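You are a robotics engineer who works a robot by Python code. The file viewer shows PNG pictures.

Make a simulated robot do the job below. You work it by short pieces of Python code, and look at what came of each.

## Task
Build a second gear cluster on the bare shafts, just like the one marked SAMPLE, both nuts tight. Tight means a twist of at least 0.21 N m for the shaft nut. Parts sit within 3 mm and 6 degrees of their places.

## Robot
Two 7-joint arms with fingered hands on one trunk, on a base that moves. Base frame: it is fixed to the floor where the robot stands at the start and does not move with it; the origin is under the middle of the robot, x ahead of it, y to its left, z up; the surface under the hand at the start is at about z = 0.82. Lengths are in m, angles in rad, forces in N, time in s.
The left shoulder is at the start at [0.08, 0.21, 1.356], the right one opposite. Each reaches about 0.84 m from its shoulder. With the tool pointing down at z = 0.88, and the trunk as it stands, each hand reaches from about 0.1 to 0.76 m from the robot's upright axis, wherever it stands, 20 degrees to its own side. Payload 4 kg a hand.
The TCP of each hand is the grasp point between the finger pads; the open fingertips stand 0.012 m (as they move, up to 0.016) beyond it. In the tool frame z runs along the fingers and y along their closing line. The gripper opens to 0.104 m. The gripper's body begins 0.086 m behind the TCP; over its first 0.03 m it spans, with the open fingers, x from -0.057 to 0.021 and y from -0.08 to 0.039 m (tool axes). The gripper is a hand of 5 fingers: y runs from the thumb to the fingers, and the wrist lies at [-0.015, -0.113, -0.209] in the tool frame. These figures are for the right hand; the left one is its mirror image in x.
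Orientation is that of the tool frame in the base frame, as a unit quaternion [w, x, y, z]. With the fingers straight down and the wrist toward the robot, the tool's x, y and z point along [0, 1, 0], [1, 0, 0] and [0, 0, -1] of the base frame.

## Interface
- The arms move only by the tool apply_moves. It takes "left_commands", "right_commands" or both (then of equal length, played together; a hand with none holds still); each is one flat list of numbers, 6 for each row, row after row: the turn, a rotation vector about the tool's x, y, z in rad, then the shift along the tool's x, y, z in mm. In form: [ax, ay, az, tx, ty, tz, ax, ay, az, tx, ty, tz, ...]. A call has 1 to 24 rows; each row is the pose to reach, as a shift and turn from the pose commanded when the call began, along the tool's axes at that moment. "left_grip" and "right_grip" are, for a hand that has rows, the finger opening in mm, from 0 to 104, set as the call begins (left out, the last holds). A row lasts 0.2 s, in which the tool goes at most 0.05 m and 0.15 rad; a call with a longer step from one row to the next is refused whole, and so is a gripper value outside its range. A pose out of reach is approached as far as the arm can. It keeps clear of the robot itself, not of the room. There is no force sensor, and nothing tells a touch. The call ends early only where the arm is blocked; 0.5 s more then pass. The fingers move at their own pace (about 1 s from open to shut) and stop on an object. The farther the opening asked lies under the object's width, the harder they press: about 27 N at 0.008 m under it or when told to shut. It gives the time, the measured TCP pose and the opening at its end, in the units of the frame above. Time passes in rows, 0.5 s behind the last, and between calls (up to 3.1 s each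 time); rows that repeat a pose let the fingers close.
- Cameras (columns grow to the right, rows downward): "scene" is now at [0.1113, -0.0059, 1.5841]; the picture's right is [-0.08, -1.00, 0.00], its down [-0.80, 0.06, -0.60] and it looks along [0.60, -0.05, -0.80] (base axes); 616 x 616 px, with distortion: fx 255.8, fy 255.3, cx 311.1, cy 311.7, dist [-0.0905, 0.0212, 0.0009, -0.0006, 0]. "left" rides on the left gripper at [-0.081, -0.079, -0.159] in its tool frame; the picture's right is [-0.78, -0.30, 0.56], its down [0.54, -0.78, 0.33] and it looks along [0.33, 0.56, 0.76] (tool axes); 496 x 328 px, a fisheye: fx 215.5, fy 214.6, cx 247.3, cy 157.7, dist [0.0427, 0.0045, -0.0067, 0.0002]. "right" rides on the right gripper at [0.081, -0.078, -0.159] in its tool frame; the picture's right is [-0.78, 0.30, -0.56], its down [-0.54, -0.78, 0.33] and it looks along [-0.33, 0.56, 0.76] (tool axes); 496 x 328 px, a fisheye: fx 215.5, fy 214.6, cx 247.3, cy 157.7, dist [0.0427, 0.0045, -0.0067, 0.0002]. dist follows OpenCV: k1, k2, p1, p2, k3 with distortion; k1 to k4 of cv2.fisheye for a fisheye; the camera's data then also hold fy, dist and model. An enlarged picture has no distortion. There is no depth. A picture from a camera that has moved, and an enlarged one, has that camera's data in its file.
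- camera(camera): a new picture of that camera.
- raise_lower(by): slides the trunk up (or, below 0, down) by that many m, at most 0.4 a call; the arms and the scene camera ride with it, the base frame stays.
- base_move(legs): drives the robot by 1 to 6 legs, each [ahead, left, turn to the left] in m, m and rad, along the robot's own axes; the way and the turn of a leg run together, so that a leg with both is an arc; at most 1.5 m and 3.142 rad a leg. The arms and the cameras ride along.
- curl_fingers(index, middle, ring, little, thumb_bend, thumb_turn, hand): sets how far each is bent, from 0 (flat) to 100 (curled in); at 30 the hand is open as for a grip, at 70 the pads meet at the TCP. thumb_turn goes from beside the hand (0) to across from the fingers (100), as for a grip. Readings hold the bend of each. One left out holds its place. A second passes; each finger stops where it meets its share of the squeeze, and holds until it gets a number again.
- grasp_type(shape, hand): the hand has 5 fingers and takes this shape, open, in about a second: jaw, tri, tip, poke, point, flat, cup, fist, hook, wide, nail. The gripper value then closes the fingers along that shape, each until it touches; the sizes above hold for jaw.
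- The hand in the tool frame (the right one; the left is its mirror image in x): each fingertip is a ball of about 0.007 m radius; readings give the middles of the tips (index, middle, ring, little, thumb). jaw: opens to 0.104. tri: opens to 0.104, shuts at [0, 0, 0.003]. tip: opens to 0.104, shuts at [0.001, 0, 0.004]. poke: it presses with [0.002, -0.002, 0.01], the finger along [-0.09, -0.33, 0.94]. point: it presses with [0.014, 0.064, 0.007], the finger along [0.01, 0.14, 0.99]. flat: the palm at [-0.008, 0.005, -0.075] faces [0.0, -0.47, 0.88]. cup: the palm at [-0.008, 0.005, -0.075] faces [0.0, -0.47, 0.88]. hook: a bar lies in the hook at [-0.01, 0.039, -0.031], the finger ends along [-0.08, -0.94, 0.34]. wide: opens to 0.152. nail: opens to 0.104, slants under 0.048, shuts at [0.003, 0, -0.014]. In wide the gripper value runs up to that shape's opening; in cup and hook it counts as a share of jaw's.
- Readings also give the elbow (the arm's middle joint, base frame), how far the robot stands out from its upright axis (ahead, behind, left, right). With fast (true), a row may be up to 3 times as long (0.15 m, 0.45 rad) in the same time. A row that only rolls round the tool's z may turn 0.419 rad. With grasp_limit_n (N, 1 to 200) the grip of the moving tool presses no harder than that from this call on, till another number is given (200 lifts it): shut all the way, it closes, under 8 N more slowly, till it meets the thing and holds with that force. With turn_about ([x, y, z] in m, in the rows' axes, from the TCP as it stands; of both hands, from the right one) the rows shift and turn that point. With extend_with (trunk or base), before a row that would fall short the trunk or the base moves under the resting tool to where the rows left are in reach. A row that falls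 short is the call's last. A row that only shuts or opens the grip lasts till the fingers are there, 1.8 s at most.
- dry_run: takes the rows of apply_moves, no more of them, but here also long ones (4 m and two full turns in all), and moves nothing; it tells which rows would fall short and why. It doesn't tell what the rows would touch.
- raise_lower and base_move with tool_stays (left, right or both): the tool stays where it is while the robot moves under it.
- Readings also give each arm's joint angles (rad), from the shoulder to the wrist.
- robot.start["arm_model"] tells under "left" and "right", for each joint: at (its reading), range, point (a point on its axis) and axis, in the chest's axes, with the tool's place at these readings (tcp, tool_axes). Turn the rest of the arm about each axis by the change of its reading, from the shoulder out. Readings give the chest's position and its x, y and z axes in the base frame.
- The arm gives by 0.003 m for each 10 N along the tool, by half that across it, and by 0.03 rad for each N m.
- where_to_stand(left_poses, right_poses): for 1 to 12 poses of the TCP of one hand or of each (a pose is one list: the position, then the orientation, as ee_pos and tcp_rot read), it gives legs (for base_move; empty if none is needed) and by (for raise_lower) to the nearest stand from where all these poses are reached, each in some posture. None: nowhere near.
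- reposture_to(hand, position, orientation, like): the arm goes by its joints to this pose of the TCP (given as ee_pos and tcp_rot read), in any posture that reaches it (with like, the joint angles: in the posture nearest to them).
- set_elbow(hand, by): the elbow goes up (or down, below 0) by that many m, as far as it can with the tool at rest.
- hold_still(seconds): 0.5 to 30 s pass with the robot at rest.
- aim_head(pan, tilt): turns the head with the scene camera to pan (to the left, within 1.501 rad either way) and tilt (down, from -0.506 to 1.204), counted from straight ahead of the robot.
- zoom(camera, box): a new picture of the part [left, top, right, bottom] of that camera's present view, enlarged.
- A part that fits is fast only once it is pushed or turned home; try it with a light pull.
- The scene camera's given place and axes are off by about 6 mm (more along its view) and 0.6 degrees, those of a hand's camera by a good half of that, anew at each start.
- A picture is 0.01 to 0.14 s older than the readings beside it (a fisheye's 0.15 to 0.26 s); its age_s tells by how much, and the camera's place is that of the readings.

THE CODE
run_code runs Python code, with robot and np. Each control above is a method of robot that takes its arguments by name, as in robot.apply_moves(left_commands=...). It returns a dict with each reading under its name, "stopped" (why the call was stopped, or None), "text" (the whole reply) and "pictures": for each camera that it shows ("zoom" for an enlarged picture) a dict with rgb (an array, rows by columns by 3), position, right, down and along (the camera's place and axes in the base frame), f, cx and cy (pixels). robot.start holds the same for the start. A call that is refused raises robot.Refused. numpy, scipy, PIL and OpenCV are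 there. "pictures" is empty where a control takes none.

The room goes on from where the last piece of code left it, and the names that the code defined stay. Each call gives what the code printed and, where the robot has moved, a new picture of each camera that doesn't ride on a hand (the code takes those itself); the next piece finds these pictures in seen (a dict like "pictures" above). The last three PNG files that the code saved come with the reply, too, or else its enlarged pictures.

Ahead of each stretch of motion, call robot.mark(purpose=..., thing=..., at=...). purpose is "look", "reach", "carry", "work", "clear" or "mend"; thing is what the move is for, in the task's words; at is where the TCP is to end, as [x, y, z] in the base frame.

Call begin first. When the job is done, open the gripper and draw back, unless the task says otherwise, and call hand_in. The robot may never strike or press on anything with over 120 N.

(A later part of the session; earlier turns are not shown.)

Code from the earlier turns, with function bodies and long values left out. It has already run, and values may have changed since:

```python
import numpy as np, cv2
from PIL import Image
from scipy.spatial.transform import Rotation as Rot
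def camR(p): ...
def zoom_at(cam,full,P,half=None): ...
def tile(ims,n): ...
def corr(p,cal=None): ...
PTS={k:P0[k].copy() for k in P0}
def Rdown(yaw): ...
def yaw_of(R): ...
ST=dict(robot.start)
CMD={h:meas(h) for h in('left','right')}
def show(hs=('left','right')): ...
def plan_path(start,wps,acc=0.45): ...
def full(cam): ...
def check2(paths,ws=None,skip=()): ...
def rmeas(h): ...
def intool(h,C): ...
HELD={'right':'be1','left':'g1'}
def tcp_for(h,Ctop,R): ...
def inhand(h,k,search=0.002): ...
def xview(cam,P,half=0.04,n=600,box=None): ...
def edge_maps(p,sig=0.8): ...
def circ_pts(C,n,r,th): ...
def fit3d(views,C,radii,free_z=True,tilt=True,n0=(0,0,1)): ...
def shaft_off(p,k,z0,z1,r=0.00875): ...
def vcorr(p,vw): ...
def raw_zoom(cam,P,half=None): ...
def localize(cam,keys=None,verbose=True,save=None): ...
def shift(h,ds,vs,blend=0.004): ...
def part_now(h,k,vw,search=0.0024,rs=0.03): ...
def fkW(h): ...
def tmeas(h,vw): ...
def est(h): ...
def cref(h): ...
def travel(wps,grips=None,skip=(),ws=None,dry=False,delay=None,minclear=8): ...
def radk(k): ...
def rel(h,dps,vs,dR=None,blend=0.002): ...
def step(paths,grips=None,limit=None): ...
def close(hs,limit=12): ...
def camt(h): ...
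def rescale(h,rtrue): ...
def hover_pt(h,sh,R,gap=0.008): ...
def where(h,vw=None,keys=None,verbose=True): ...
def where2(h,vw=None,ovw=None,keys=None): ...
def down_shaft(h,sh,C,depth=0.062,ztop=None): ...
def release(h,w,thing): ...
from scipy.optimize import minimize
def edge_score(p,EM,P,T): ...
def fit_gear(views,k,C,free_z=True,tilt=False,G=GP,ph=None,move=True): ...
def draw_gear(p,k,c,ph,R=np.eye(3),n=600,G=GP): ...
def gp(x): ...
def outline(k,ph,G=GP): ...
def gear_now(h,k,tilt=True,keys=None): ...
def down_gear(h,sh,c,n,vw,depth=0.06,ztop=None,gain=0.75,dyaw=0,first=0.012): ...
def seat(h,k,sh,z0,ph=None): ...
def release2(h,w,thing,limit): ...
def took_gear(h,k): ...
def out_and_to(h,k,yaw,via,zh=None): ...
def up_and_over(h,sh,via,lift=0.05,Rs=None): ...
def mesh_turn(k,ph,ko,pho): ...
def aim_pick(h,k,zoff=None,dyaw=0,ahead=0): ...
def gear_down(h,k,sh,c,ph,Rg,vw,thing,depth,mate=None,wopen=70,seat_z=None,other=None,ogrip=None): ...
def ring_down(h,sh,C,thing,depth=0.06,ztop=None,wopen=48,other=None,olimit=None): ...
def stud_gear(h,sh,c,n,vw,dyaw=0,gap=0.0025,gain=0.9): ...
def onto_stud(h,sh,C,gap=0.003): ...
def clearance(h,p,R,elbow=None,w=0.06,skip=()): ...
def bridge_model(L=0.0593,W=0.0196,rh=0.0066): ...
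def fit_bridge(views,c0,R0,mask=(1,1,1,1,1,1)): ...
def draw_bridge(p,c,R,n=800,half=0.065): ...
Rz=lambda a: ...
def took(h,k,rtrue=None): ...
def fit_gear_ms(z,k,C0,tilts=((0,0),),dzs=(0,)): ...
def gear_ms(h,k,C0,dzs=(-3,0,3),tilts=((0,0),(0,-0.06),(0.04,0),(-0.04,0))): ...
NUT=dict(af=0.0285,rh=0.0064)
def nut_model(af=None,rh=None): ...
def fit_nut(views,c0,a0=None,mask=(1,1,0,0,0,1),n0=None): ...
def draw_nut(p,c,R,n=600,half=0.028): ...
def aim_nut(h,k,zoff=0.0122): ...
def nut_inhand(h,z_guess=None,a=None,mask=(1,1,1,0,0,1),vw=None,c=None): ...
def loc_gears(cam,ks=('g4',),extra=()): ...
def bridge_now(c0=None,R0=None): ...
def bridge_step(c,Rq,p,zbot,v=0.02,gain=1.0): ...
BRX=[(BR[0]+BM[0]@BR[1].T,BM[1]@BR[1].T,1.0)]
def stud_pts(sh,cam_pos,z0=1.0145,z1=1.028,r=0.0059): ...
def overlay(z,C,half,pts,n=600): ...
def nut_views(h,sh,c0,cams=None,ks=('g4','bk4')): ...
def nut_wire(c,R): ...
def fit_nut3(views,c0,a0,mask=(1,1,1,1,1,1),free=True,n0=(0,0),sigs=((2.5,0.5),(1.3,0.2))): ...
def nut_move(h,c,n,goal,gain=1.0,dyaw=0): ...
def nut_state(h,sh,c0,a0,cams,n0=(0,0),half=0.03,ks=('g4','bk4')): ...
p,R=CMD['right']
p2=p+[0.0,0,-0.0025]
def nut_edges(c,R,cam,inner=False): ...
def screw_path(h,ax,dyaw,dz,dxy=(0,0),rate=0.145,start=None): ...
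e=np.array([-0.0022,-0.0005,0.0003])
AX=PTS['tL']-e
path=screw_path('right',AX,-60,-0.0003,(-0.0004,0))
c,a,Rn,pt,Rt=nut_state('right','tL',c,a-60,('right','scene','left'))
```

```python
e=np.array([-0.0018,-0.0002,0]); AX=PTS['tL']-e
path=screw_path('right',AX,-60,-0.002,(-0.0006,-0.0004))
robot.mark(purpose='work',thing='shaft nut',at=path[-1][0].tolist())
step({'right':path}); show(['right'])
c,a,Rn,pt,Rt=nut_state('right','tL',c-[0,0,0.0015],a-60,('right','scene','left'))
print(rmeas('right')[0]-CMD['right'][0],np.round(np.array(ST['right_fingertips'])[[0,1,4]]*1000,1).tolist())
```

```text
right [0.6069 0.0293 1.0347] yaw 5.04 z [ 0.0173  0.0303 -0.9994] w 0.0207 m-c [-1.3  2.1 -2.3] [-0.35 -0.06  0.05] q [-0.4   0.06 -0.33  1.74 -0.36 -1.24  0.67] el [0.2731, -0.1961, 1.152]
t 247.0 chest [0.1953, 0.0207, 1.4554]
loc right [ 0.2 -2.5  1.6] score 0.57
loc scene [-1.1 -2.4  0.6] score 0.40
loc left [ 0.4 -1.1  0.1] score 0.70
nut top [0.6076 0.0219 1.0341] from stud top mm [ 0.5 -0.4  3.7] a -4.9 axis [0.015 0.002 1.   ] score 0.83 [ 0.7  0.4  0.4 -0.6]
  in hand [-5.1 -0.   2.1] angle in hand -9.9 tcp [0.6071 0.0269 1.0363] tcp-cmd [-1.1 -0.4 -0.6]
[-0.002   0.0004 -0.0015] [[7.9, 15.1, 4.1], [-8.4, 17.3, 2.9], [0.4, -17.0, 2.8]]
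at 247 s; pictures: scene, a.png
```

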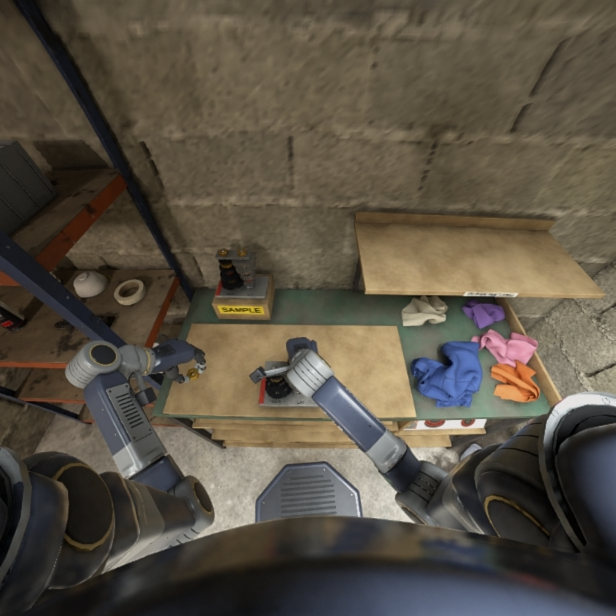

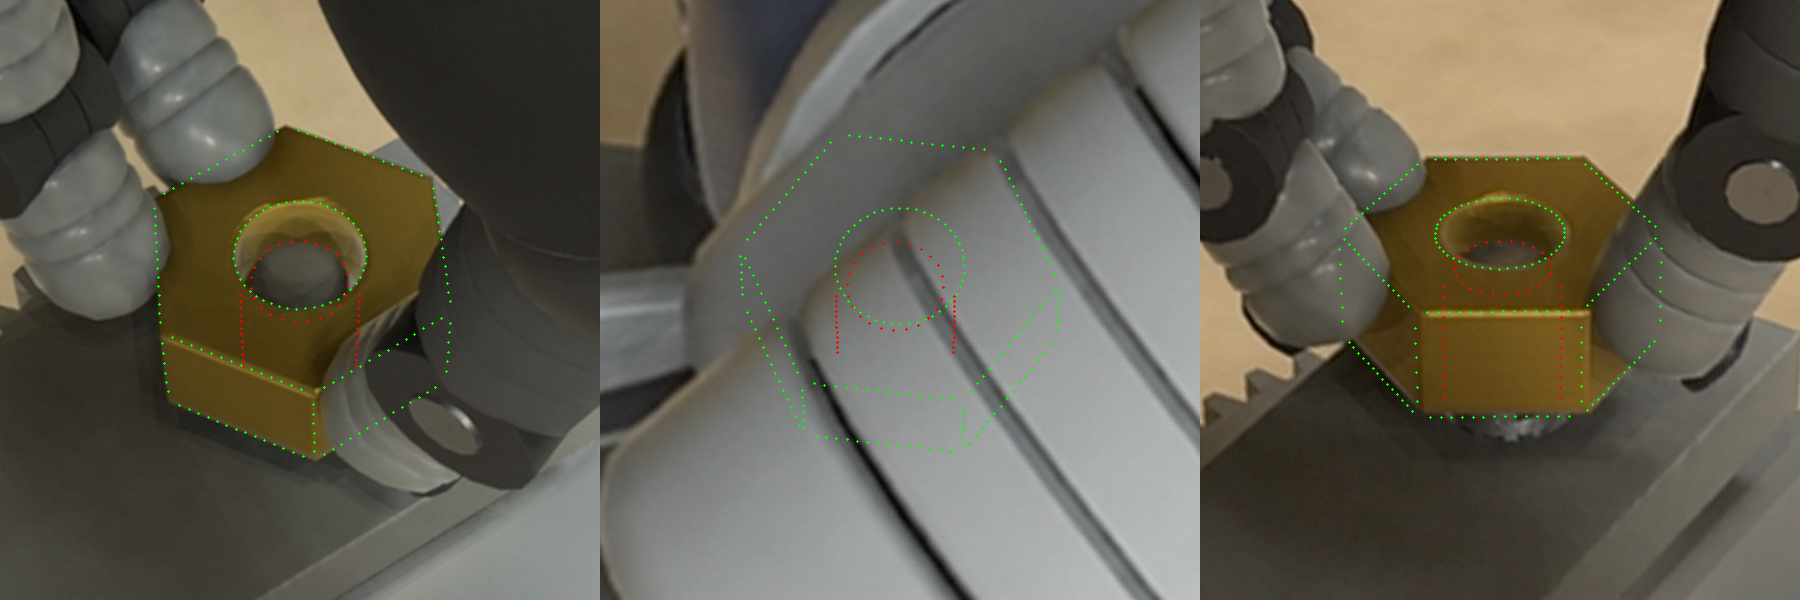

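```python
e=np.array([-0.0011,-0.0002,0]); AX=PTS['tL']-e
path=screw_path('right',AX,-60,-0.002,(-0.0005,0.0))
P_=check2({'right':path}); print(P_)
robot.mark(purpose='work',thing='shaft nut',at=path[-1][0].tolist())
step({'right':path}); show(['right'])
c,a,Rn,pt,Rt=nut_state('right','tL',c-[0,0,0.0015],a-60,('right','left'))
print(rmeas('right')[0]-CMD['right'][0],np.round(np.array(ST['right_fingertips'])[[0,1,4]]*1000,1).tolist())
```

```text
({'r:tM': 30, 'r:tL': -1}, 8)
right [0.6113 0.0252 1.0345] yaw -55.15 z [ 0.0479  0.0024 -0.9988] w 0.0208 m-c [-0.5  0.4 -0.4] [-0.09 -0.47 -0.12] q [-0.66  0.41 -0.31  1.35 -0.55 -1.88  1.78] el [0.3585, -0.1349, 1.1728]
t 249.0 chest [0.1975, 0.0206, 1.4572]
loc right [-0.5 -0.8 -0.1] score 0.66
loc left [ 0.3 -0.1 -0.7] score 0.76
nut top [0.6067 0.0224 1.033 ] from stud top mm [-0.4  0.1  2.6] a -62.1 axis [ 0.001 -0.001  1.   ] score 0.63 [-0.  -0.1]
  in hand [-4.6 -0.8  1.3] angle in hand -6.9 tcp [0.6108 0.0244 1.0345] tcp-cmd [-1.  -0.5 -0.5]
[-0.0012  0.0022 -0.0015] [[7.9, 15.1, 4.1], [-8.4, 17.3, 2.9], [-1.1, -19.0, 3.2]]
at 249 s; pictures: scene, a.png
```

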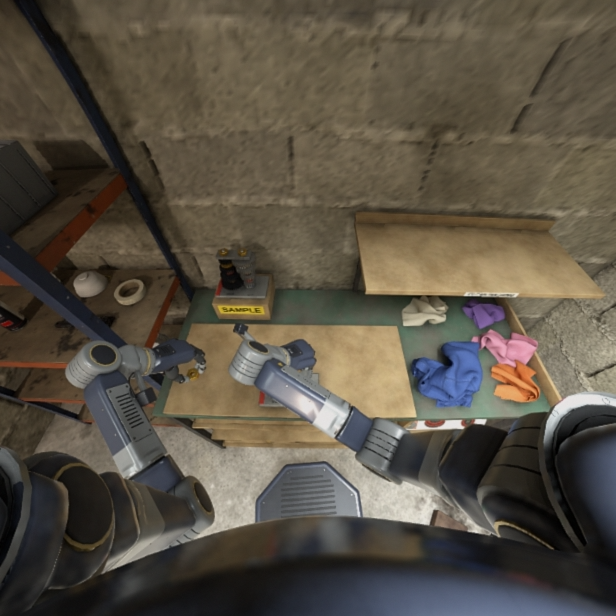

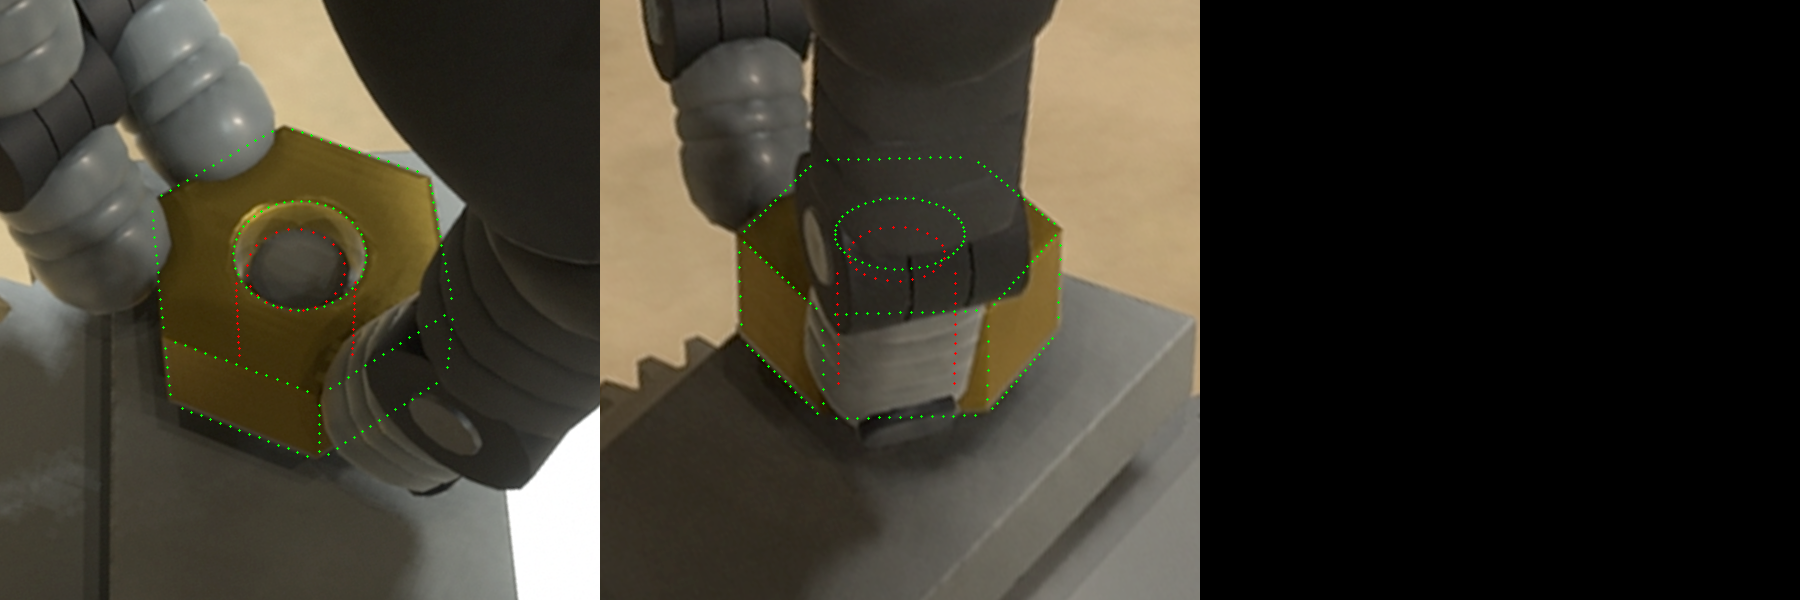

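```python
def blend_path(start,goal,rate=0.145,ease=0.6):
    """roll about the upright from start to goal (goal yaw given unwrapped), position and tilt blended early"""
    (p,R),(p2,y2)=start,goal; y1=yaw_of(R); dy=y2-y1; n=max(1,int(np.ceil(abs(np.radians(dy))/rate))); tilt=Rot.from_matrix(Rdown(y1).T@R).as_rotvec(); out=[]
    for s in np.arange(1,n+1)/n:
        u=min(1,s/ease); u=u*u*(3-2*u)
        out.append((p+(p2-p)*u,Rdown(y1+dy*s)@Rot.from_rotvec(tilt*(1-u)).as_matrix()))
    return out
HELD.pop('right',None)
goal=np.r_[PTS['tL'][:2]+[0.0018,0.0004],1.0315]+Rdown(118)@np.array([0,0.0010,0])
path=[CMD['right']]+blend_path(CMD['right'],(goal,118.0),0.14); print(len(path))
robot.mark(purpose='reach',thing='shaft nut',at=goal.tolist())
step({'right':path},{'right':48}); show(['right'])
c,a,Rn,pt,Rt=nut_state('right','tL',c,a+180,('right','left','scene'))
print(rmeas('right')[0]-CMD['right'][0],np.round(np.array(ST['right_fingertips'])[[0,1,4]]*1000,1).tolist())
```

```text
23
right [0.6037 0.0225 1.0304] yaw 118.11 z [ 0.0001 -0.0032 -1.    ] w 0.0479 m-c [-4.8 -1.1 -1.1] [-0.19 -0.01  0.11] q [-0.12  0.49 -0.28  1.23  0.78 -1.74 -1.58] el [0.397, -0.1807, 1.1817]
t 255.0 chest [0.1972, 0.0207, 1.4567]
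loc right [ 2.7  0.1 -0.9] score 0.47
loc left [ 0.9 -0.7  0.6] score 0.81
loc scene [ 0.5 -0.7 -2.1] score 0.60
nut top [0.6078 0.0229 1.0316] from stud top mm [0.7 0.6 1.3] a 118.7 axis [-0.031 -0.004  1.   ] score 0.99 [-1.4  0.5  0.6  0.5]
  in hand [-1.4 -0.4 -2.2] angle in hand 0.6 tcp [0.6063 0.0226 1.0294] tcp-cmd [-2.1 -1.  -2.1]
[-0.0015 -0.0011 -0.0012] [[9.0, 31.1, 4.2], [-9.3, 31.0, 3.7], [0.1, -33.0, 2.9]]
at 255 s; pictures: scene, a.png
```

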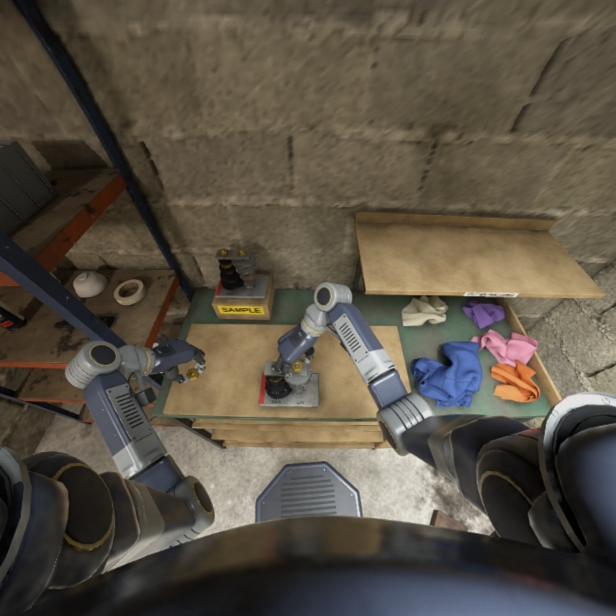

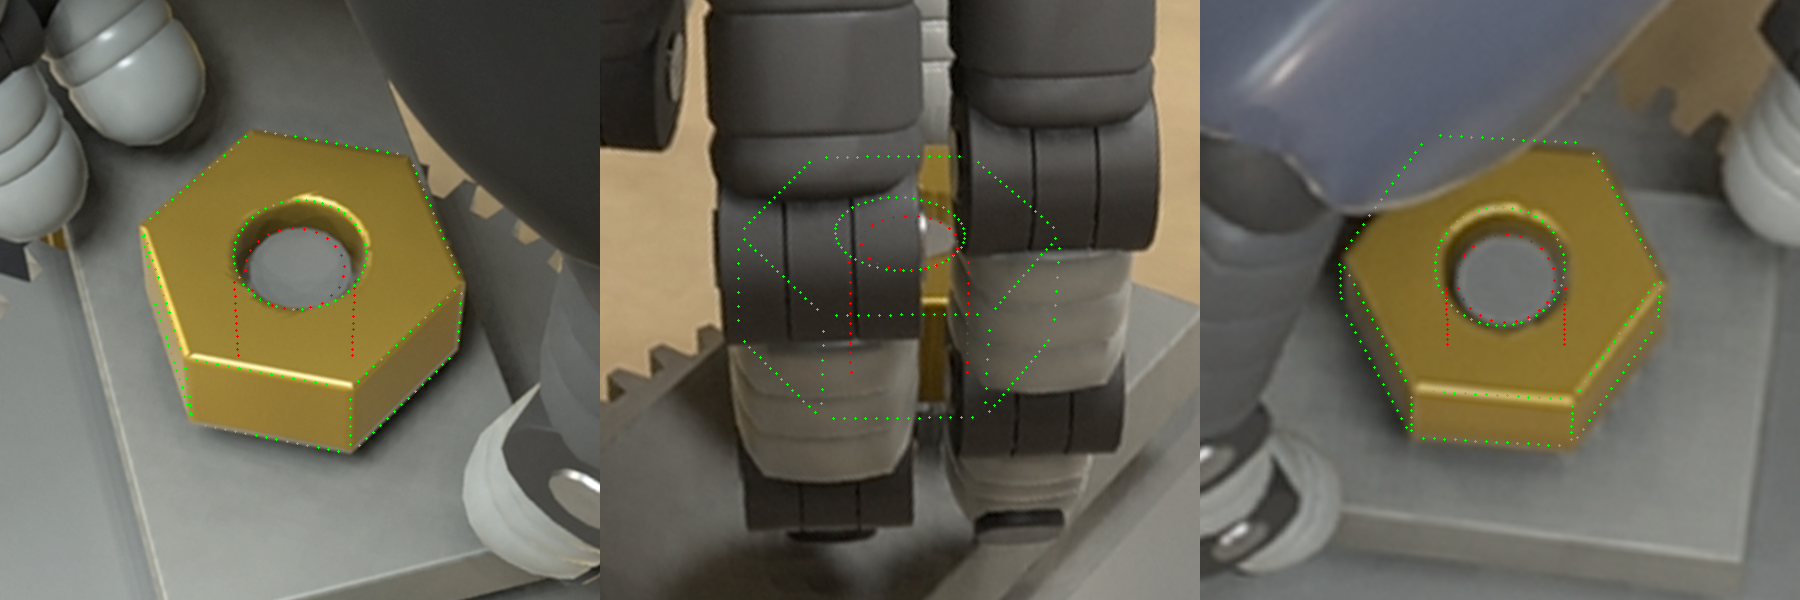

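```python
def on_stud(h,sh,z0,a0,search=True,verbose=True):
    """nut coaxial with the stud: fit camera shift, nut height and nut angle in the hand camera"""
    F=full(h); Fc=corr(F); S=PTS[sh]; z=zoom_at(h,Fc,S-[0,0,0.006],45); zc=corr(z)
    d=S-Fc['position']; d/=np.linalg.norm(d); e1=np.cross(d,[0,0,1]); e1/=np.linalg.norm(e1); e2=np.cross(e1,d); Rc=camR(F)
    A=np.array([e1,e2,2*d]).T; t=np.linspace(0,2*np.pi,48,endpoint=False); CP=np.c_[np.cos(t),np.sin(t),0*t]; CT=np.c_[-np.sin(t),np.cos(t),0*t]
    M=nut_edges(np.r_[S[:2],z0],Rz(a0),Fc['position'])
    def mk(sig):
        E=edge_maps(z,sig)
        def f(y,parts=False):
            sft=-A@y[:3]/1000; R=Rz(a0+4*y[4]); c=np.r_[S[:2],z0+y[3]/1000]
            s=[edge_score(zc,E,c+sft+M[0]@R.T,M[1]@R.T),edge_score(zc,E,S+sft+0.0048*CP,CT),edge_score(zc,E,BRX[0][0]+sft,BRX[0][1])]
            return s if parts else -(s[0]+0.45*s[1]+0.7*s[2])+0.002*(2*y[2])**2
        return f
    f=mk(2.5); g=np.arange(-4,4.1,0.8)
    y=np.array(min(([u,v,0,0,0] for u in g for v in g),key=f),float)
    if search:
        y[4]=min(np.arange(-7.5,7.5,0.75),key=lambda w:f(np.r_[y[:4],w]))
    best=None; s_=np.sqrt(1-d[2]**2)
    for dz in(-1.5,0,1.5):
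        yy=y.copy(); yy[3]=dz; yy[1]+=dz*(e2[2])
        for ff,s in((f,0.4),(mk(1.3),0.2)): o=minimize(ff,yy,method='Nelder-Mead',options=dict(initial_simplex=np.vstack([yy,yy+s*np.eye(5)]),xatol=0.01,fatol=1e-6)); yy=o.x
        if best is None or o.fun<best[0]: best=(o.fun,yy,ff(yy,True))
    y=best[1]; vw=np.r_[Rc.T@A@y[:3]/1000,0,0,0]; zn=z0+y[3]/1000; a=a0+4*y[4]; p,R=tmeas(h,vw); c=np.r_[S[:2],zn]; ih=R.T@(c-p)
    if verbose: print('nut top %.4f'%zn,'a %.1f'%a,'in hand',(ih*1000).round(1),'angle in hand %.1f'%((a-yaw_of(R)+30)%60-30),'tcp-cmd',((p-CMD[h][0])*1000).round(1),'cam',(A@y[:3]).round(1),np.round(best[2],2),'w',ST[h+'_grip_width'])
    zv=vcorr(z,vw); im=overlay(zv,c-[0,0,0.006],0.03,[(c+M[0]@Rz(a).T,(0,255,0)),(S+0.0048*CP,(255,0,0)),(BRX[0][0],(0,200,255))])
    return zn,a,p,R,im
zn,a,pt,Rt,im=on_stud('right','tL',1.0325,118.7)
Image.fromarray(im).save('a.png')
```

```text
nut top 1.0328 a 119.7 in hand [-1.1 -0.8 -3.1] angle in hand 1.6 tcp-cmd [-2.7 -1.  -1.9] cam [ 2.1  0.  -0.7] [0.44 0.52 0.16] w 0.0479
at 255 s; pictures: a.png
```

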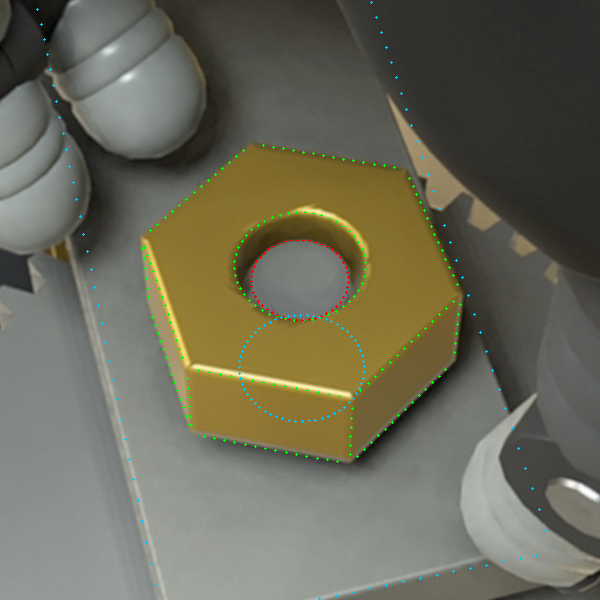

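```python
LOG=[]
def stroke(h,sh,pt,Rt,zn,a,dyaw=-180,feed=0.00175,drift=(0,0),limit=12,zin=-0.002,zmin=1.0266,thing='shaft nut',rate=0.145):
    p,R=CMD[h]; e=pt-p; S=PTS[sh]
    want=np.r_[S[:2],max(zn+zin,zmin)]+Rt@np.array([0,0.0010,0]); d=want-pt; d*=0.8; d[np.abs(d)<0.0003]=0
    da=(a-yaw_of(Rt)+30)%60-30; st=(p+d,Rz(0.7*da)@R)
    zend=max(pt[2]+d[2]+feed*dyaw/360,zmin)
    path=[st,st]+screw_path(h,S-e,dyaw,zend-pt[2]-d[2],drift,rate,start=st)
    robot.mark(purpose='work',thing=thing,at=path[-1][0].tolist())
    step({h:path},{h:0},limit); print('fix',(d*1000).round(1),round(da,1),'rows',len(path)); show([h])
    print(np.round(np.array(ST[h+'_fingertips'])[[0,1,4]]*1000,1).tolist())
stroke('right','tL',pt,Rt,zn,a,drift=(-0.0015,-0.0003))
zn,a,pt,Rt,im=on_stud('right','tL',zn-0.0009,a-180); LOG.append((zn,a))
v,im2=xview('left',PTS['tL']-[0,0,0.006],0.03)
Image.fromarray(tile([im,im2],2)).save('a.png')
```

```text
fix [0.7 0.5 0.9] 1.6 rows 24
right [0.6094 0.0216 1.0295] yaw -60.60 z [-0.0014 -0.0046 -1.    ] w 0.0212 m-c [ 0.5 -0.7 -2. ] [-0.26  0.08  0.25] q [-0.68  0.44 -0.28  1.28 -0.51 -1.94  1.83] el [0.3649, -0.1235, 1.1768]
t 260.2 chest [0.1959, 0.0212, 1.456]
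[[7.5, 17.2, 3.3], [-7.8, 16.2, 3.6], [0.5, -21.4, 2.2]]
nut top 1.0320 a -42.0 in hand [ 0.9 -1.4 -2.3] angle in hand 18.6 tcp-cmd [-1.9 -1.7 -1.8] cam [-2.4 -0.9  0.2] [0.41 0.36 0.11] w 0.0212
at 260 s; pictures: scene, a.png
```

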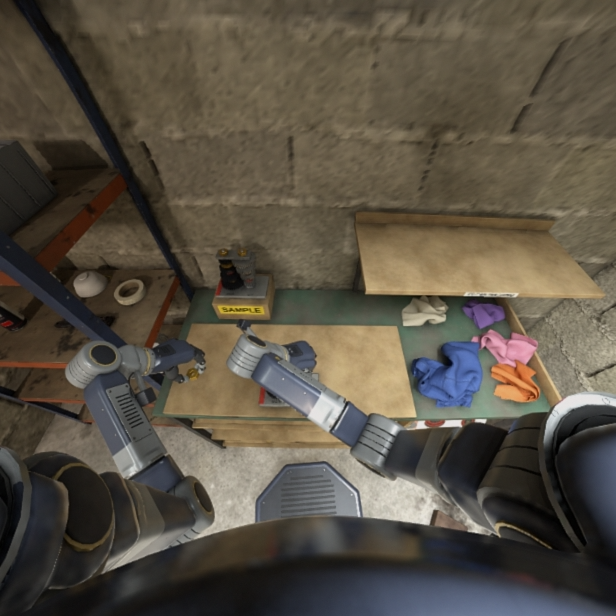

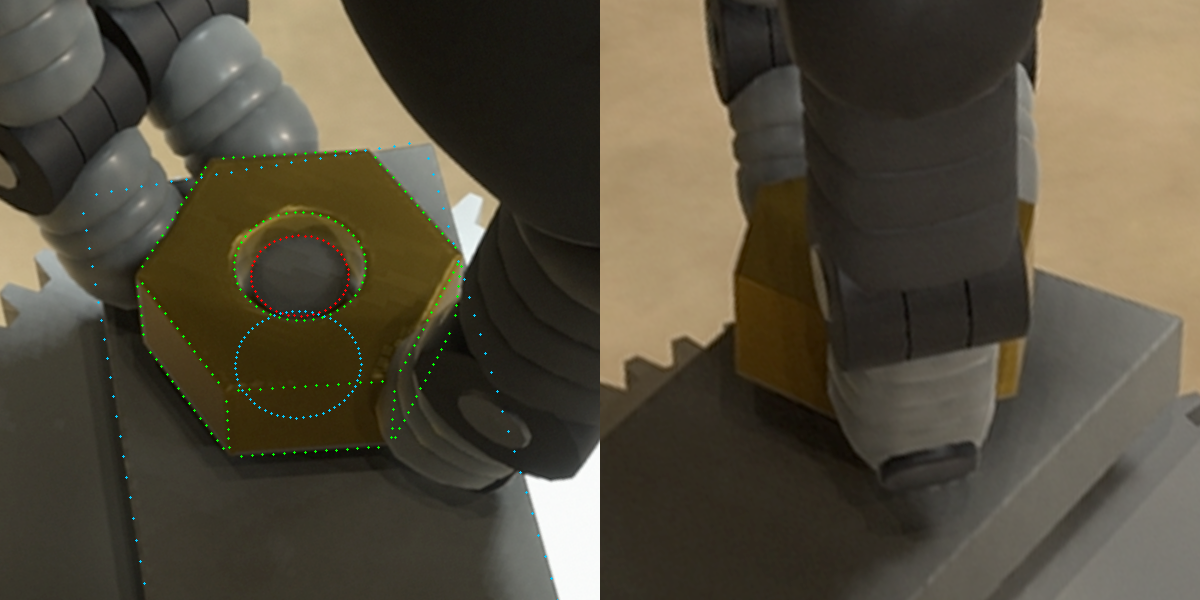

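```python
def swing_back(h,sh,zn,a,yaw_near,e,w=48,rate=0.22,zmin=1.0285,thing='shaft nut'):
    y=a+60*round((yaw_near-a)/60); S=PTS[sh]
    goal=np.r_[S[:2],max(zn-0.002,zmin)]+Rdown(y)@np.array([0,0.0010,0])-e
    robot.mark(purpose='reach',thing=thing,at=goal.tolist())
    try: step({h:[CMD[h]]+blend_path(CMD[h],(goal,y),rate)},{h:w})
    except robot.Refused as ex:
        print('refused',ex); step({h:[CMD[h]]+blend_path(CMD[h],(goal,y),0.147)},{h:w})
    show([h]); return y
print(check2({'right':screw_path('right',PTS['tL'],200,0)}))
y=swing_back('right','tL',zn,a,130,np.array([-0.0029,-0.001,-0.0015]))
zn,a,pt,Rt,im=on_stud('right','tL',zn,y); LOG.append((zn,a))
Image.fromarray(im).save('a.png')
```

```text
({'r:shelf': 49, 'r:tM': 20, 'r:tL': -1}, 25)
right [0.6059 0.0237 1.0302] yaw 137.90 z [ 0.0013 -0.0056 -1.    ] w 0.0482 m-c [-3.3 -0.3 -1.4] [-0.32 -0.07 -0.07] q [-0.15  0.63 -0.36  1.04  0.82 -1.85 -1.84] el [0.4352, -0.175, 1.201]
t 265.2 chest [0.1964, 0.0221, 1.4557]
nut top 1.0321 a 137.8 in hand [ 1.  -1.8 -2.2] angle in hand -0.1 tcp-cmd [-2.8  0.3 -1.7] cam [ 0.5  0.6 -0.3] [0.47 0.54 0.16] w 0.0482
at 265 s; pictures: scene, a.png
```

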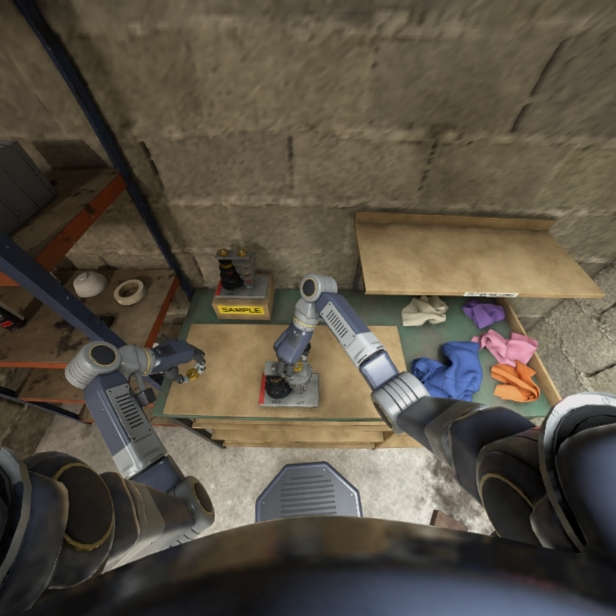

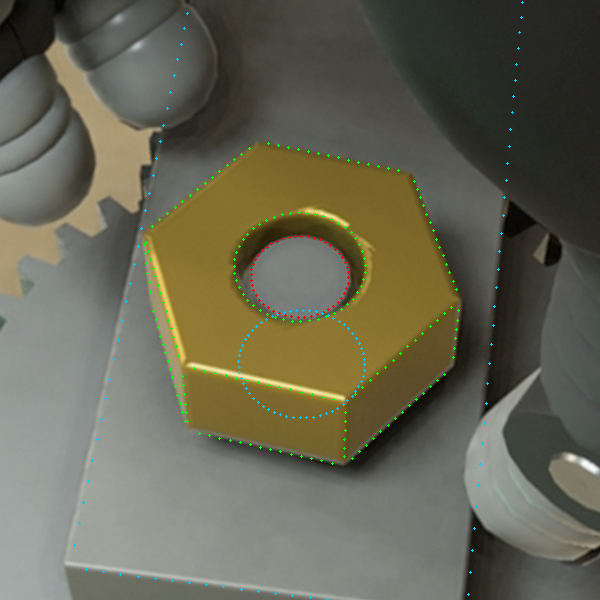

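```python
stroke('right','tL',pt,Rt,zn,a,dyaw=-200,drift=(-0.0012,0.0003),limit=18,rate=0.17)
a_prev=a; zn,a,pt,Rt,im=on_stud('right','tL',zn-0.0009,a-190); LOG.append((zn,a)); print('turned',a_prev-a)
v,im2=xview('left',PTS['tL']-[0,0,0.006],0.03)
Image.fromarray(tile([im,im2],2)).save('a.png')
```

```text
fix [ 0. -1.  0.] -0.1 rows 23
right [0.6068 0.0219 1.0298] yaw -62.00 z [ 0.0054 -0.0018 -1.    ] w 0.0208 m-c [-2.1  0.7 -0.8] [-0.1  -0.31  0.13] q [-0.68  0.45 -0.28  1.28 -0.51 -1.95  1.86] el [0.3661, -0.1272, 1.1792]
t 270.2 chest [0.1951, 0.0217, 1.4564]
[[10.9, 16.7, 4.5], [-9.2, 15.5, 3.4], [-0.7, -18.8, 3.3]]
nut top 1.0316 a -41.7 in hand [ 2.3 -0.4 -2.3] angle in hand 20.3 tcp-cmd [-3.7 -0.3 -1.3] cam [-1.5 -1.  -0.6] [0.39 0.4  0.08] w 0.0208
turned 179.4326180121252
at 270 s; pictures: scene, a.png
```

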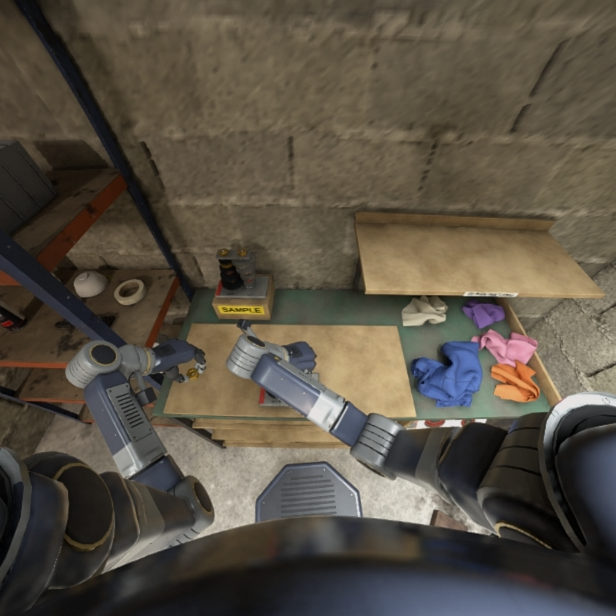

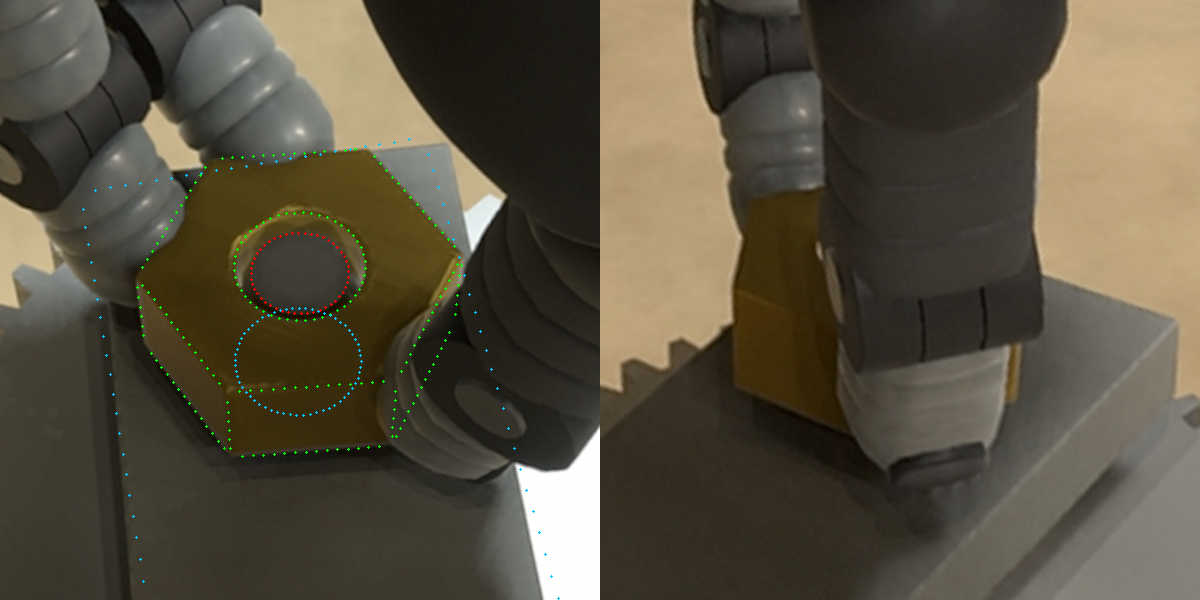

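```python
y=swing_back('right','tL',zn-0.0004,a,130,np.array([-0.0028,-0.0003,-0.0015]))
zn,a,pt,Rt,im=on_stud('right','tL',zn,y); LOG.append((zn,a))
v,im3=xview('scene',PTS['tL']-[0,0,0.006],0.03)
Image.fromarray(tile([im,im3],2)).save('a.png')
```

```text
right [0.6058 0.0224 1.0286] yaw 138.81 z [ 0.0055 -0.0027 -1.    ] w 0.0483 m-c [-3.3 -0.9 -2.1] [-0.15 -0.32  0.48] q [-0.14  0.63 -0.37  1.04  0.83 -1.85 -1.86] el [0.4343, -0.176, 1.2026]
t 274.9 chest [0.1986, 0.0216, 1.4566]
nut top 1.0313 a 139.6 in hand [ 1.  -0.6 -2.9] angle in hand 0.7 tcp-cmd [-1.8  0.2 -2.3] cam [ 1.5  1.1 -0.2] [0.47 0.54 0.14] w 0.0483
at 275 s; pictures: scene, a.png
```

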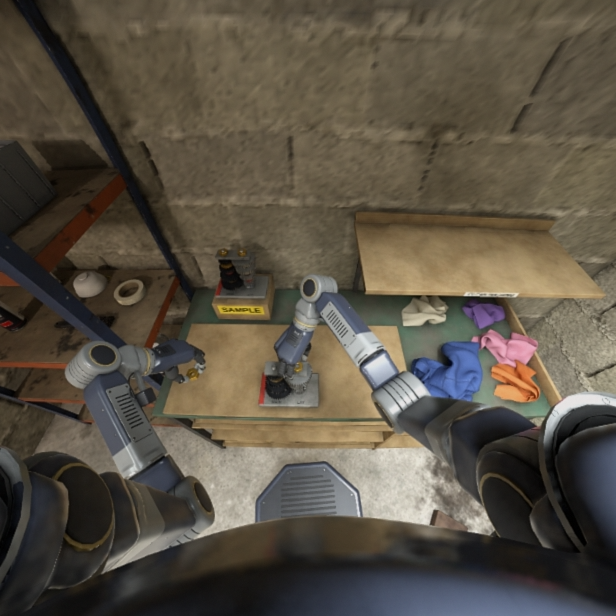

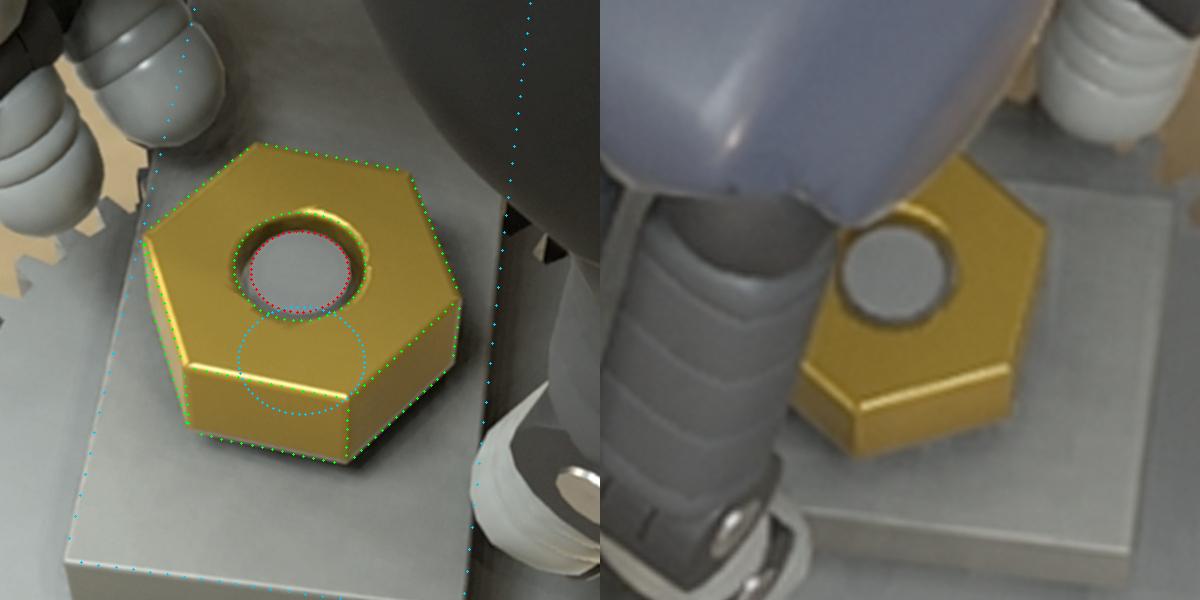

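```python
ims=[]
for i in range(2):
    z_prev=zn
    stroke('right','tL',pt,Rt,zn,a,dyaw=-200,drift=(-0.0004,0.0003),limit=15,rate=0.18)
    z_,a,pt,Rt,im=on_stud('right','tL',zn-0.0009,a-185); ims.append(im)
    y=swing_back('right','tL',zn-0.0009,a,130,np.array([-0.0023,0.0,-0.0019]))
    zn,a,pt,Rt,im=on_stud('right','tL',zn-0.0009,y); LOG.append((zn,a)); ims.append(im)
    if not(0.0004<z_prev-zn<0.0015) or np.linalg.norm(pt[:2]-PTS['tL'][:2])>0.004: print('check'); break
Image.fromarray(tile(ims,4)).save('a.png')
```

```text
fix [-0.8 -0.4  0.7] 0.7 rows 22
right [0.6067 0.0219 1.0286] yaw -61.40 z [ 0.0052 -0.0071 -1.    ] w 0.0215 m-c [-2.1  0.4 -1.8] [-0.41 -0.3  -0.24] q [-0.67  0.45 -0.29  1.28 -0.51 -1.95  1.85] el [0.3644, -0.1264, 1.1762]
t 279.6 chest [0.1971, 0.0217, 1.4558]
[[9.4, 17.0, 4.4], [-9.5, 16.9, 3.9], [0.2, -20.3, 2.7]]
nut top 1.0308 a -39.7 in hand [ 1.5 -0.9 -1.7] angle in hand 21.7 tcp-cmd [-2.5 -0.7 -1.3] cam [-0.5 -1.1  0.5] [0.39 0.39 0.08] w 0.0215
right [0.6056 0.0235 1.0284] yaw 140.60 z [-0.0004 -0.0044 -1.    ] w 0.0478 m-c [-3.   0.6 -2. ] [-0.25  0.03  0.32] q [-0.15  0.64 -0.38  1.02  0.83 -1.87 -1.88] el [0.4345, -0.1727, 1.205]
t 284.5 chest [0.1982, 0.02, 1.4557]
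nut top 1.0304 a 141.8 in hand [-0.7 -0.7 -1.7] angle in hand 1.2 tcp-cmd [-2.5 -0.8 -1.7] cam [ 0.5 -1.3  0.3] [0.47 0.54 0.12] w 0.0478
fix [0.  0.6 0. ] 1.2 rows 22
right [0.6078 0.0217 1.028 ] yaw -58.54 z [ 0.0035 -0.0098 -0.9999] w 0.0194 m-c [-2.2 -0.9 -1.4] [-0.56 -0.2   0.32] q [-0.66  0.43 -0.3   1.3  -0.52 -1.92  1.81] el [0.3634, -0.1299, 1.1741]
t 289.2 chest [0.1962, 0.0211, 1.4564]
[[7.9, 15.7, 4.8], [-9.0, 15.8, 3.7], [-1.7, -20.3, 3.0]]
nut top 1.0299 a -34.7 in hand [ 1.2 -1.7 -1.5] angle in hand 23.9 tcp-cmd [-3.  -2.4 -1. ] cam [-0.9 -1.5  0.4] [0.39 0.36 0.08] w 0.0194
right [0.6043 0.0219 1.0303] yaw 145.68 z [-0.001  -0.0013 -1.    ] w 0.0476 m-c [-4.2 -1.  -0.1] [-0.08  0.05  0.35] q [-0.16  0.67 -0.4   0.98  0.83 -1.89 -1.95] el [0.4423, -0.1699, 1.2092]
t 294.2 chest [0.1981, 0.0208, 1.4554]
nut top 1.0296 a 146.7 in hand [-1.2 -1.1 -0.1] angle in hand 1.0 tcp-cmd [-3.  -0.9 -0.9] cam [ 1.2  0.  -0.8] [0.47 0.51 0.11] w 0.0476
at 294 s; pictures: scene
```

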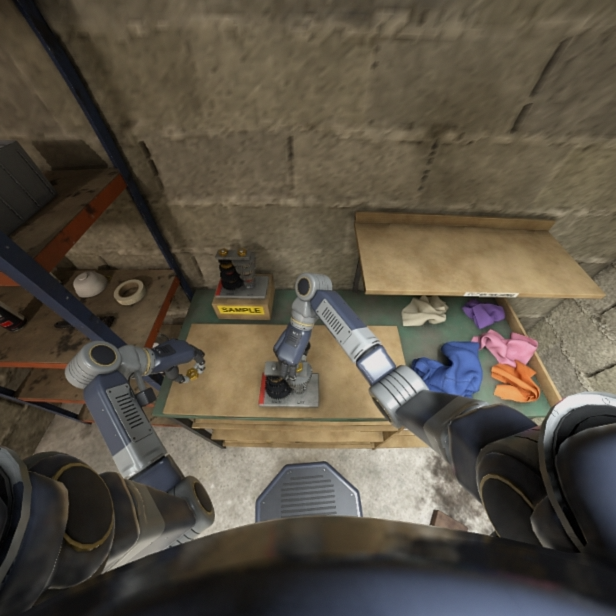

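```python
ims=[]
for i in range(2):
    z_prev=zn
    stroke('right','tL',pt,Rt,zn,a,dyaw=-63-yaw_of(Rt),drift=(-0.0002,0.0006),limit=15,rate=0.18)
    z_,a,pt,Rt,im=on_stud('right','tL',zn-0.0009,-42); ims.append(im)
    y=swing_back('right','tL',zn-0.0009,a,130,np.array([-0.0025,-0.0005,-0.0014]))
    zn,a,pt,Rt,im=on_stud('right','tL',zn-0.0009,y); LOG.append((zn,a)); ims.append(im)
    if not(0.0004<z_prev-zn<0.0015) or np.linalg.norm(pt[:2]-PTS['tL'][:2])>0.004: print('check'); break
Image.fromarray(tile(ims[-3:],3)).save('a.png')
```

```text
fix [ 0.6  0.7 -1.5] 1.0 rows 23
right [0.6086 0.0219 1.0262] yaw -62.61 z [ 0.0054 -0.0023 -1.    ] w 0.0203 m-c [-2.  -1.2 -1.7] [-0.13 -0.31  0.04] q [-0.68  0.46 -0.27  1.25 -0.5  -1.94  1.87] el [0.3657, -0.121, 1.1754]
t 299.2 chest [0.1953, 0.0198, 1.456]
[[7.8, 15.8, 4.3], [-8.9, 15.5, 3.2], [-1.2, -21.1, 3.1]]
nut top 1.0288 a -43.2 in hand [ 0.6 -1.9 -2.4] angle in hand 19.4 tcp-cmd [-3.1 -2.7 -1.6] cam [-1.1 -1.5  0.2] [0.4  0.35 0.06] w 0.0203
right [0.6062 0.0235 1.029 ] yaw 137.16 z [ 0.0038 -0.0041 -1.    ] w 0.0478 m-c [-2.7 -0.  -0.9] [-0.24 -0.22  0.32] q [-0.14  0.62 -0.36  1.05  0.82 -1.84 -1.84] el [0.4324, -0.1772, 1.1982]
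t 304.0 chest [0.198, 0.0216, 1.456]
nut top 1.0288 a 137.6 in hand [ 0.5 -1.4 -0.1] angle in hand 0.5 tcp-cmd [-2.4  0.1 -1.2] cam [ 0.2  0.2 -0.3] [0.45 0.44 0.16] w 0.0478
fix [ 0.  -0.5 -1.5] 0.5 rows 22
right [0.6077 0.0231 1.0264] yaw -62.70 z [ 0.0027 -0.0007 -1.    ] w 0.0209 m-c [-2.   1.3 -1.4] [-0.04 -0.16  0.29] q [-0.67  0.46 -0.28  1.26 -0.5  -1.94  1.87] el [0.3657, -0.1244, 1.1782]
t 308.8 chest [0.1972, 0.0217, 1.4558]
[[7.9, 17.3, 4.0], [-9.0, 16.7, 3.5], [0.6, -20.8, 3.4]]
nut top 1.0278 a -39.9 in hand [ 0.3 -0.9 -2.1] angle in hand 22.8 tcp-cmd [-2.4 -0.4 -2.1] cam [-0.4 -1.7 -0.7] [0.41 0.35 0.1 ] w 0.0209
right [0.6052 0.0229 1.0287] yaw 140.36 z [ 0.0011 -0.0049 -1.    ] w 0.0478 m-c [-3.6 -0.6 -1.2] [-0.28 -0.06  0.25] q [-0.14  0.64 -0.38  1.03  0.83 -1.86 -1.88] el [0.4353, -0.1756, 1.2036]
t 313.7 chest [0.1982, 0.0217, 1.4557]
nut top 1.0279 a 140.8 in hand [-0.1 -1.7  0.9] angle in hand 0.4 tcp-cmd [-3.1 -0.1 -1.1] cam [0.5 0.4 0. ] [0.44 0.39 0.14] w 0.0478
at 314 s; pictures: scene, a.png
```

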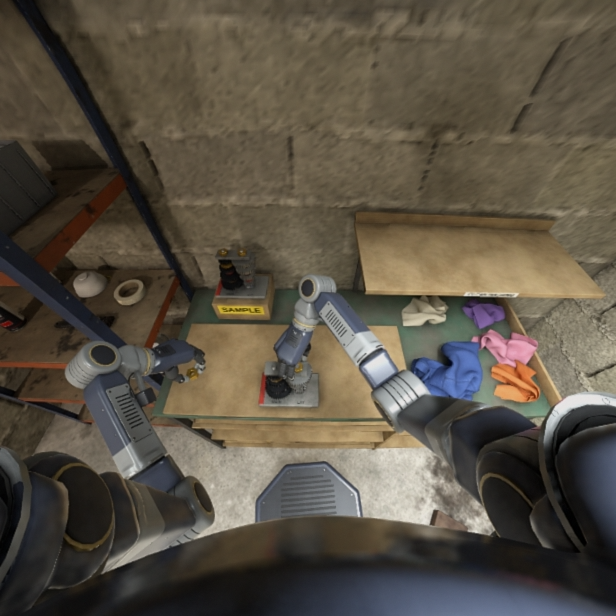

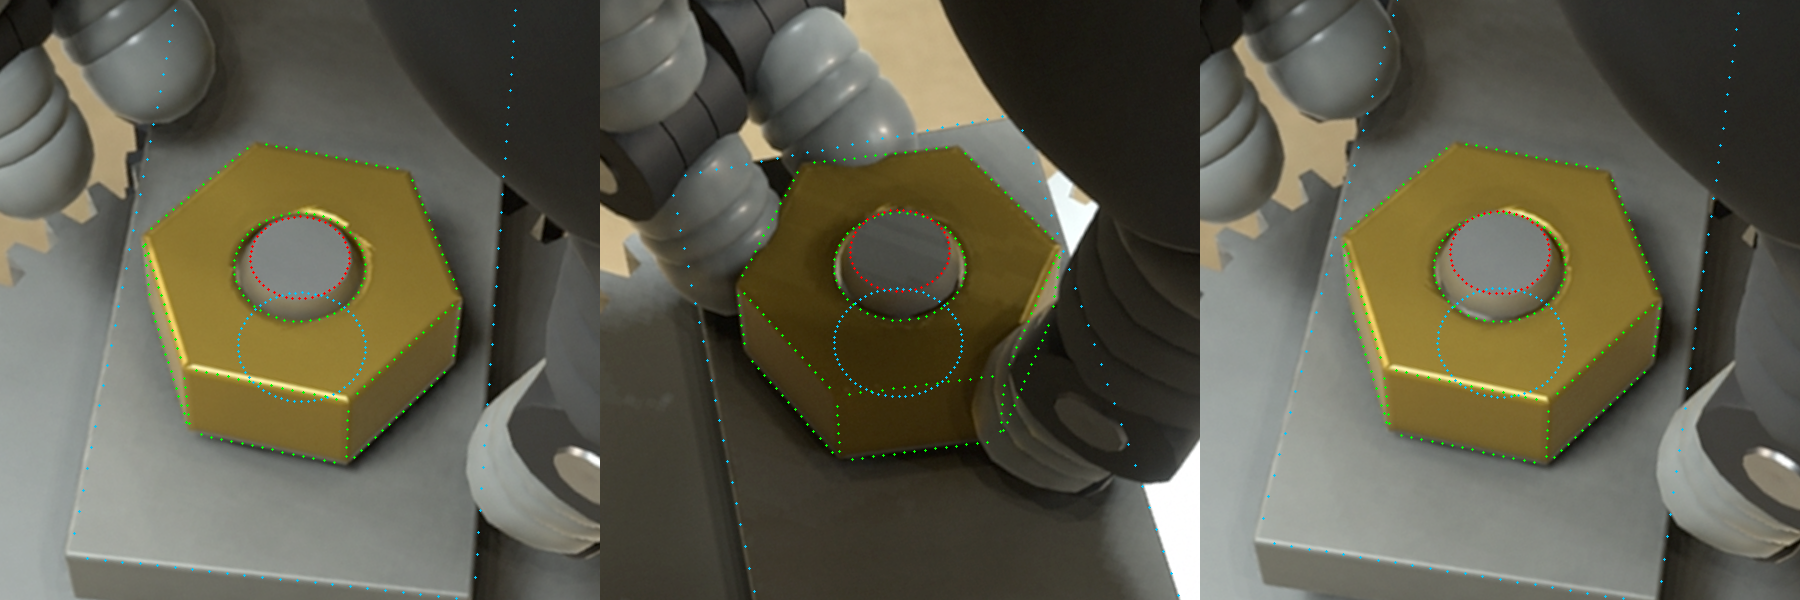

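```python
ims=[]
stroke('right','tL',pt,Rt,zn,a,dyaw=-63-yaw_of(Rt),drift=(-0.0002,0.0006),limit=15,rate=0.18,zmin=1.027)
z_,a,pt,Rt,im=on_stud('right','tL',zn-0.0009,-42); ims.append(im)
y=swing_back('right','tL',zn-0.0009,a,130,np.array([-0.0027,-0.0002,-0.0012]),zmin=1.028)
zn,a,pt,Rt,im=on_stud('right','tL',zn-0.0009,y); LOG.append((zn,a)); ims.append(im)
Image.fromarray(tile(ims[-2:],2)).save('a.png')
```

```text
fix [ 0.5 -0.3 -1.4] 0.4 rows 22
right [0.6082 0.0214 1.0258] yaw -62.69 z [ 0.0101 -0.0042 -0.9999] w 0.0196 m-c [-2.3 -0.6 -2.3] [-0.24 -0.58  0.26] q [-0.67  0.45 -0.28  1.26 -0.5  -1.94  1.88] el [0.3658, -0.1233, 1.1766]
t 318.6 chest [0.1956, 0.0214, 1.4556]
[[9.2, 15.5, 4.1], [-10.4, 15.9, 3.3], [-1.7, -20.4, 2.3]]
nut top 1.0270 a -41.0 in hand [ 0.5 -1.7 -1.6] angle in hand 21.7 tcp-cmd [-3.1 -1.5 -2.7] cam [-0.8 -0.9 -0.4] [0.38 0.37 0.1 ] w 0.0196
right [0.6059 0.0226 1.0271] yaw 139.12 z [ 0.0008 -0.0033 -1.    ] w 0.0483 m-c [-3.1 -0.5 -2.1] [-0.19 -0.05  0.08] q [-0.14  0.63 -0.38  1.03  0.83 -1.85 -1.87] el [0.4333, -0.1796, 1.2031]
t 323.5 chest [0.1969, 0.0201, 1.4564]
nut top 1.0271 a 139.5 in hand [ 0.4 -1.3  0.7] angle in hand 0.4 tcp-cmd [-2.6  0.3 -1.4] cam [0.5 0.9 0.7] [0.42 0.38 0.15] w 0.0483
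at 323 s; pictures: scene, a.png
```

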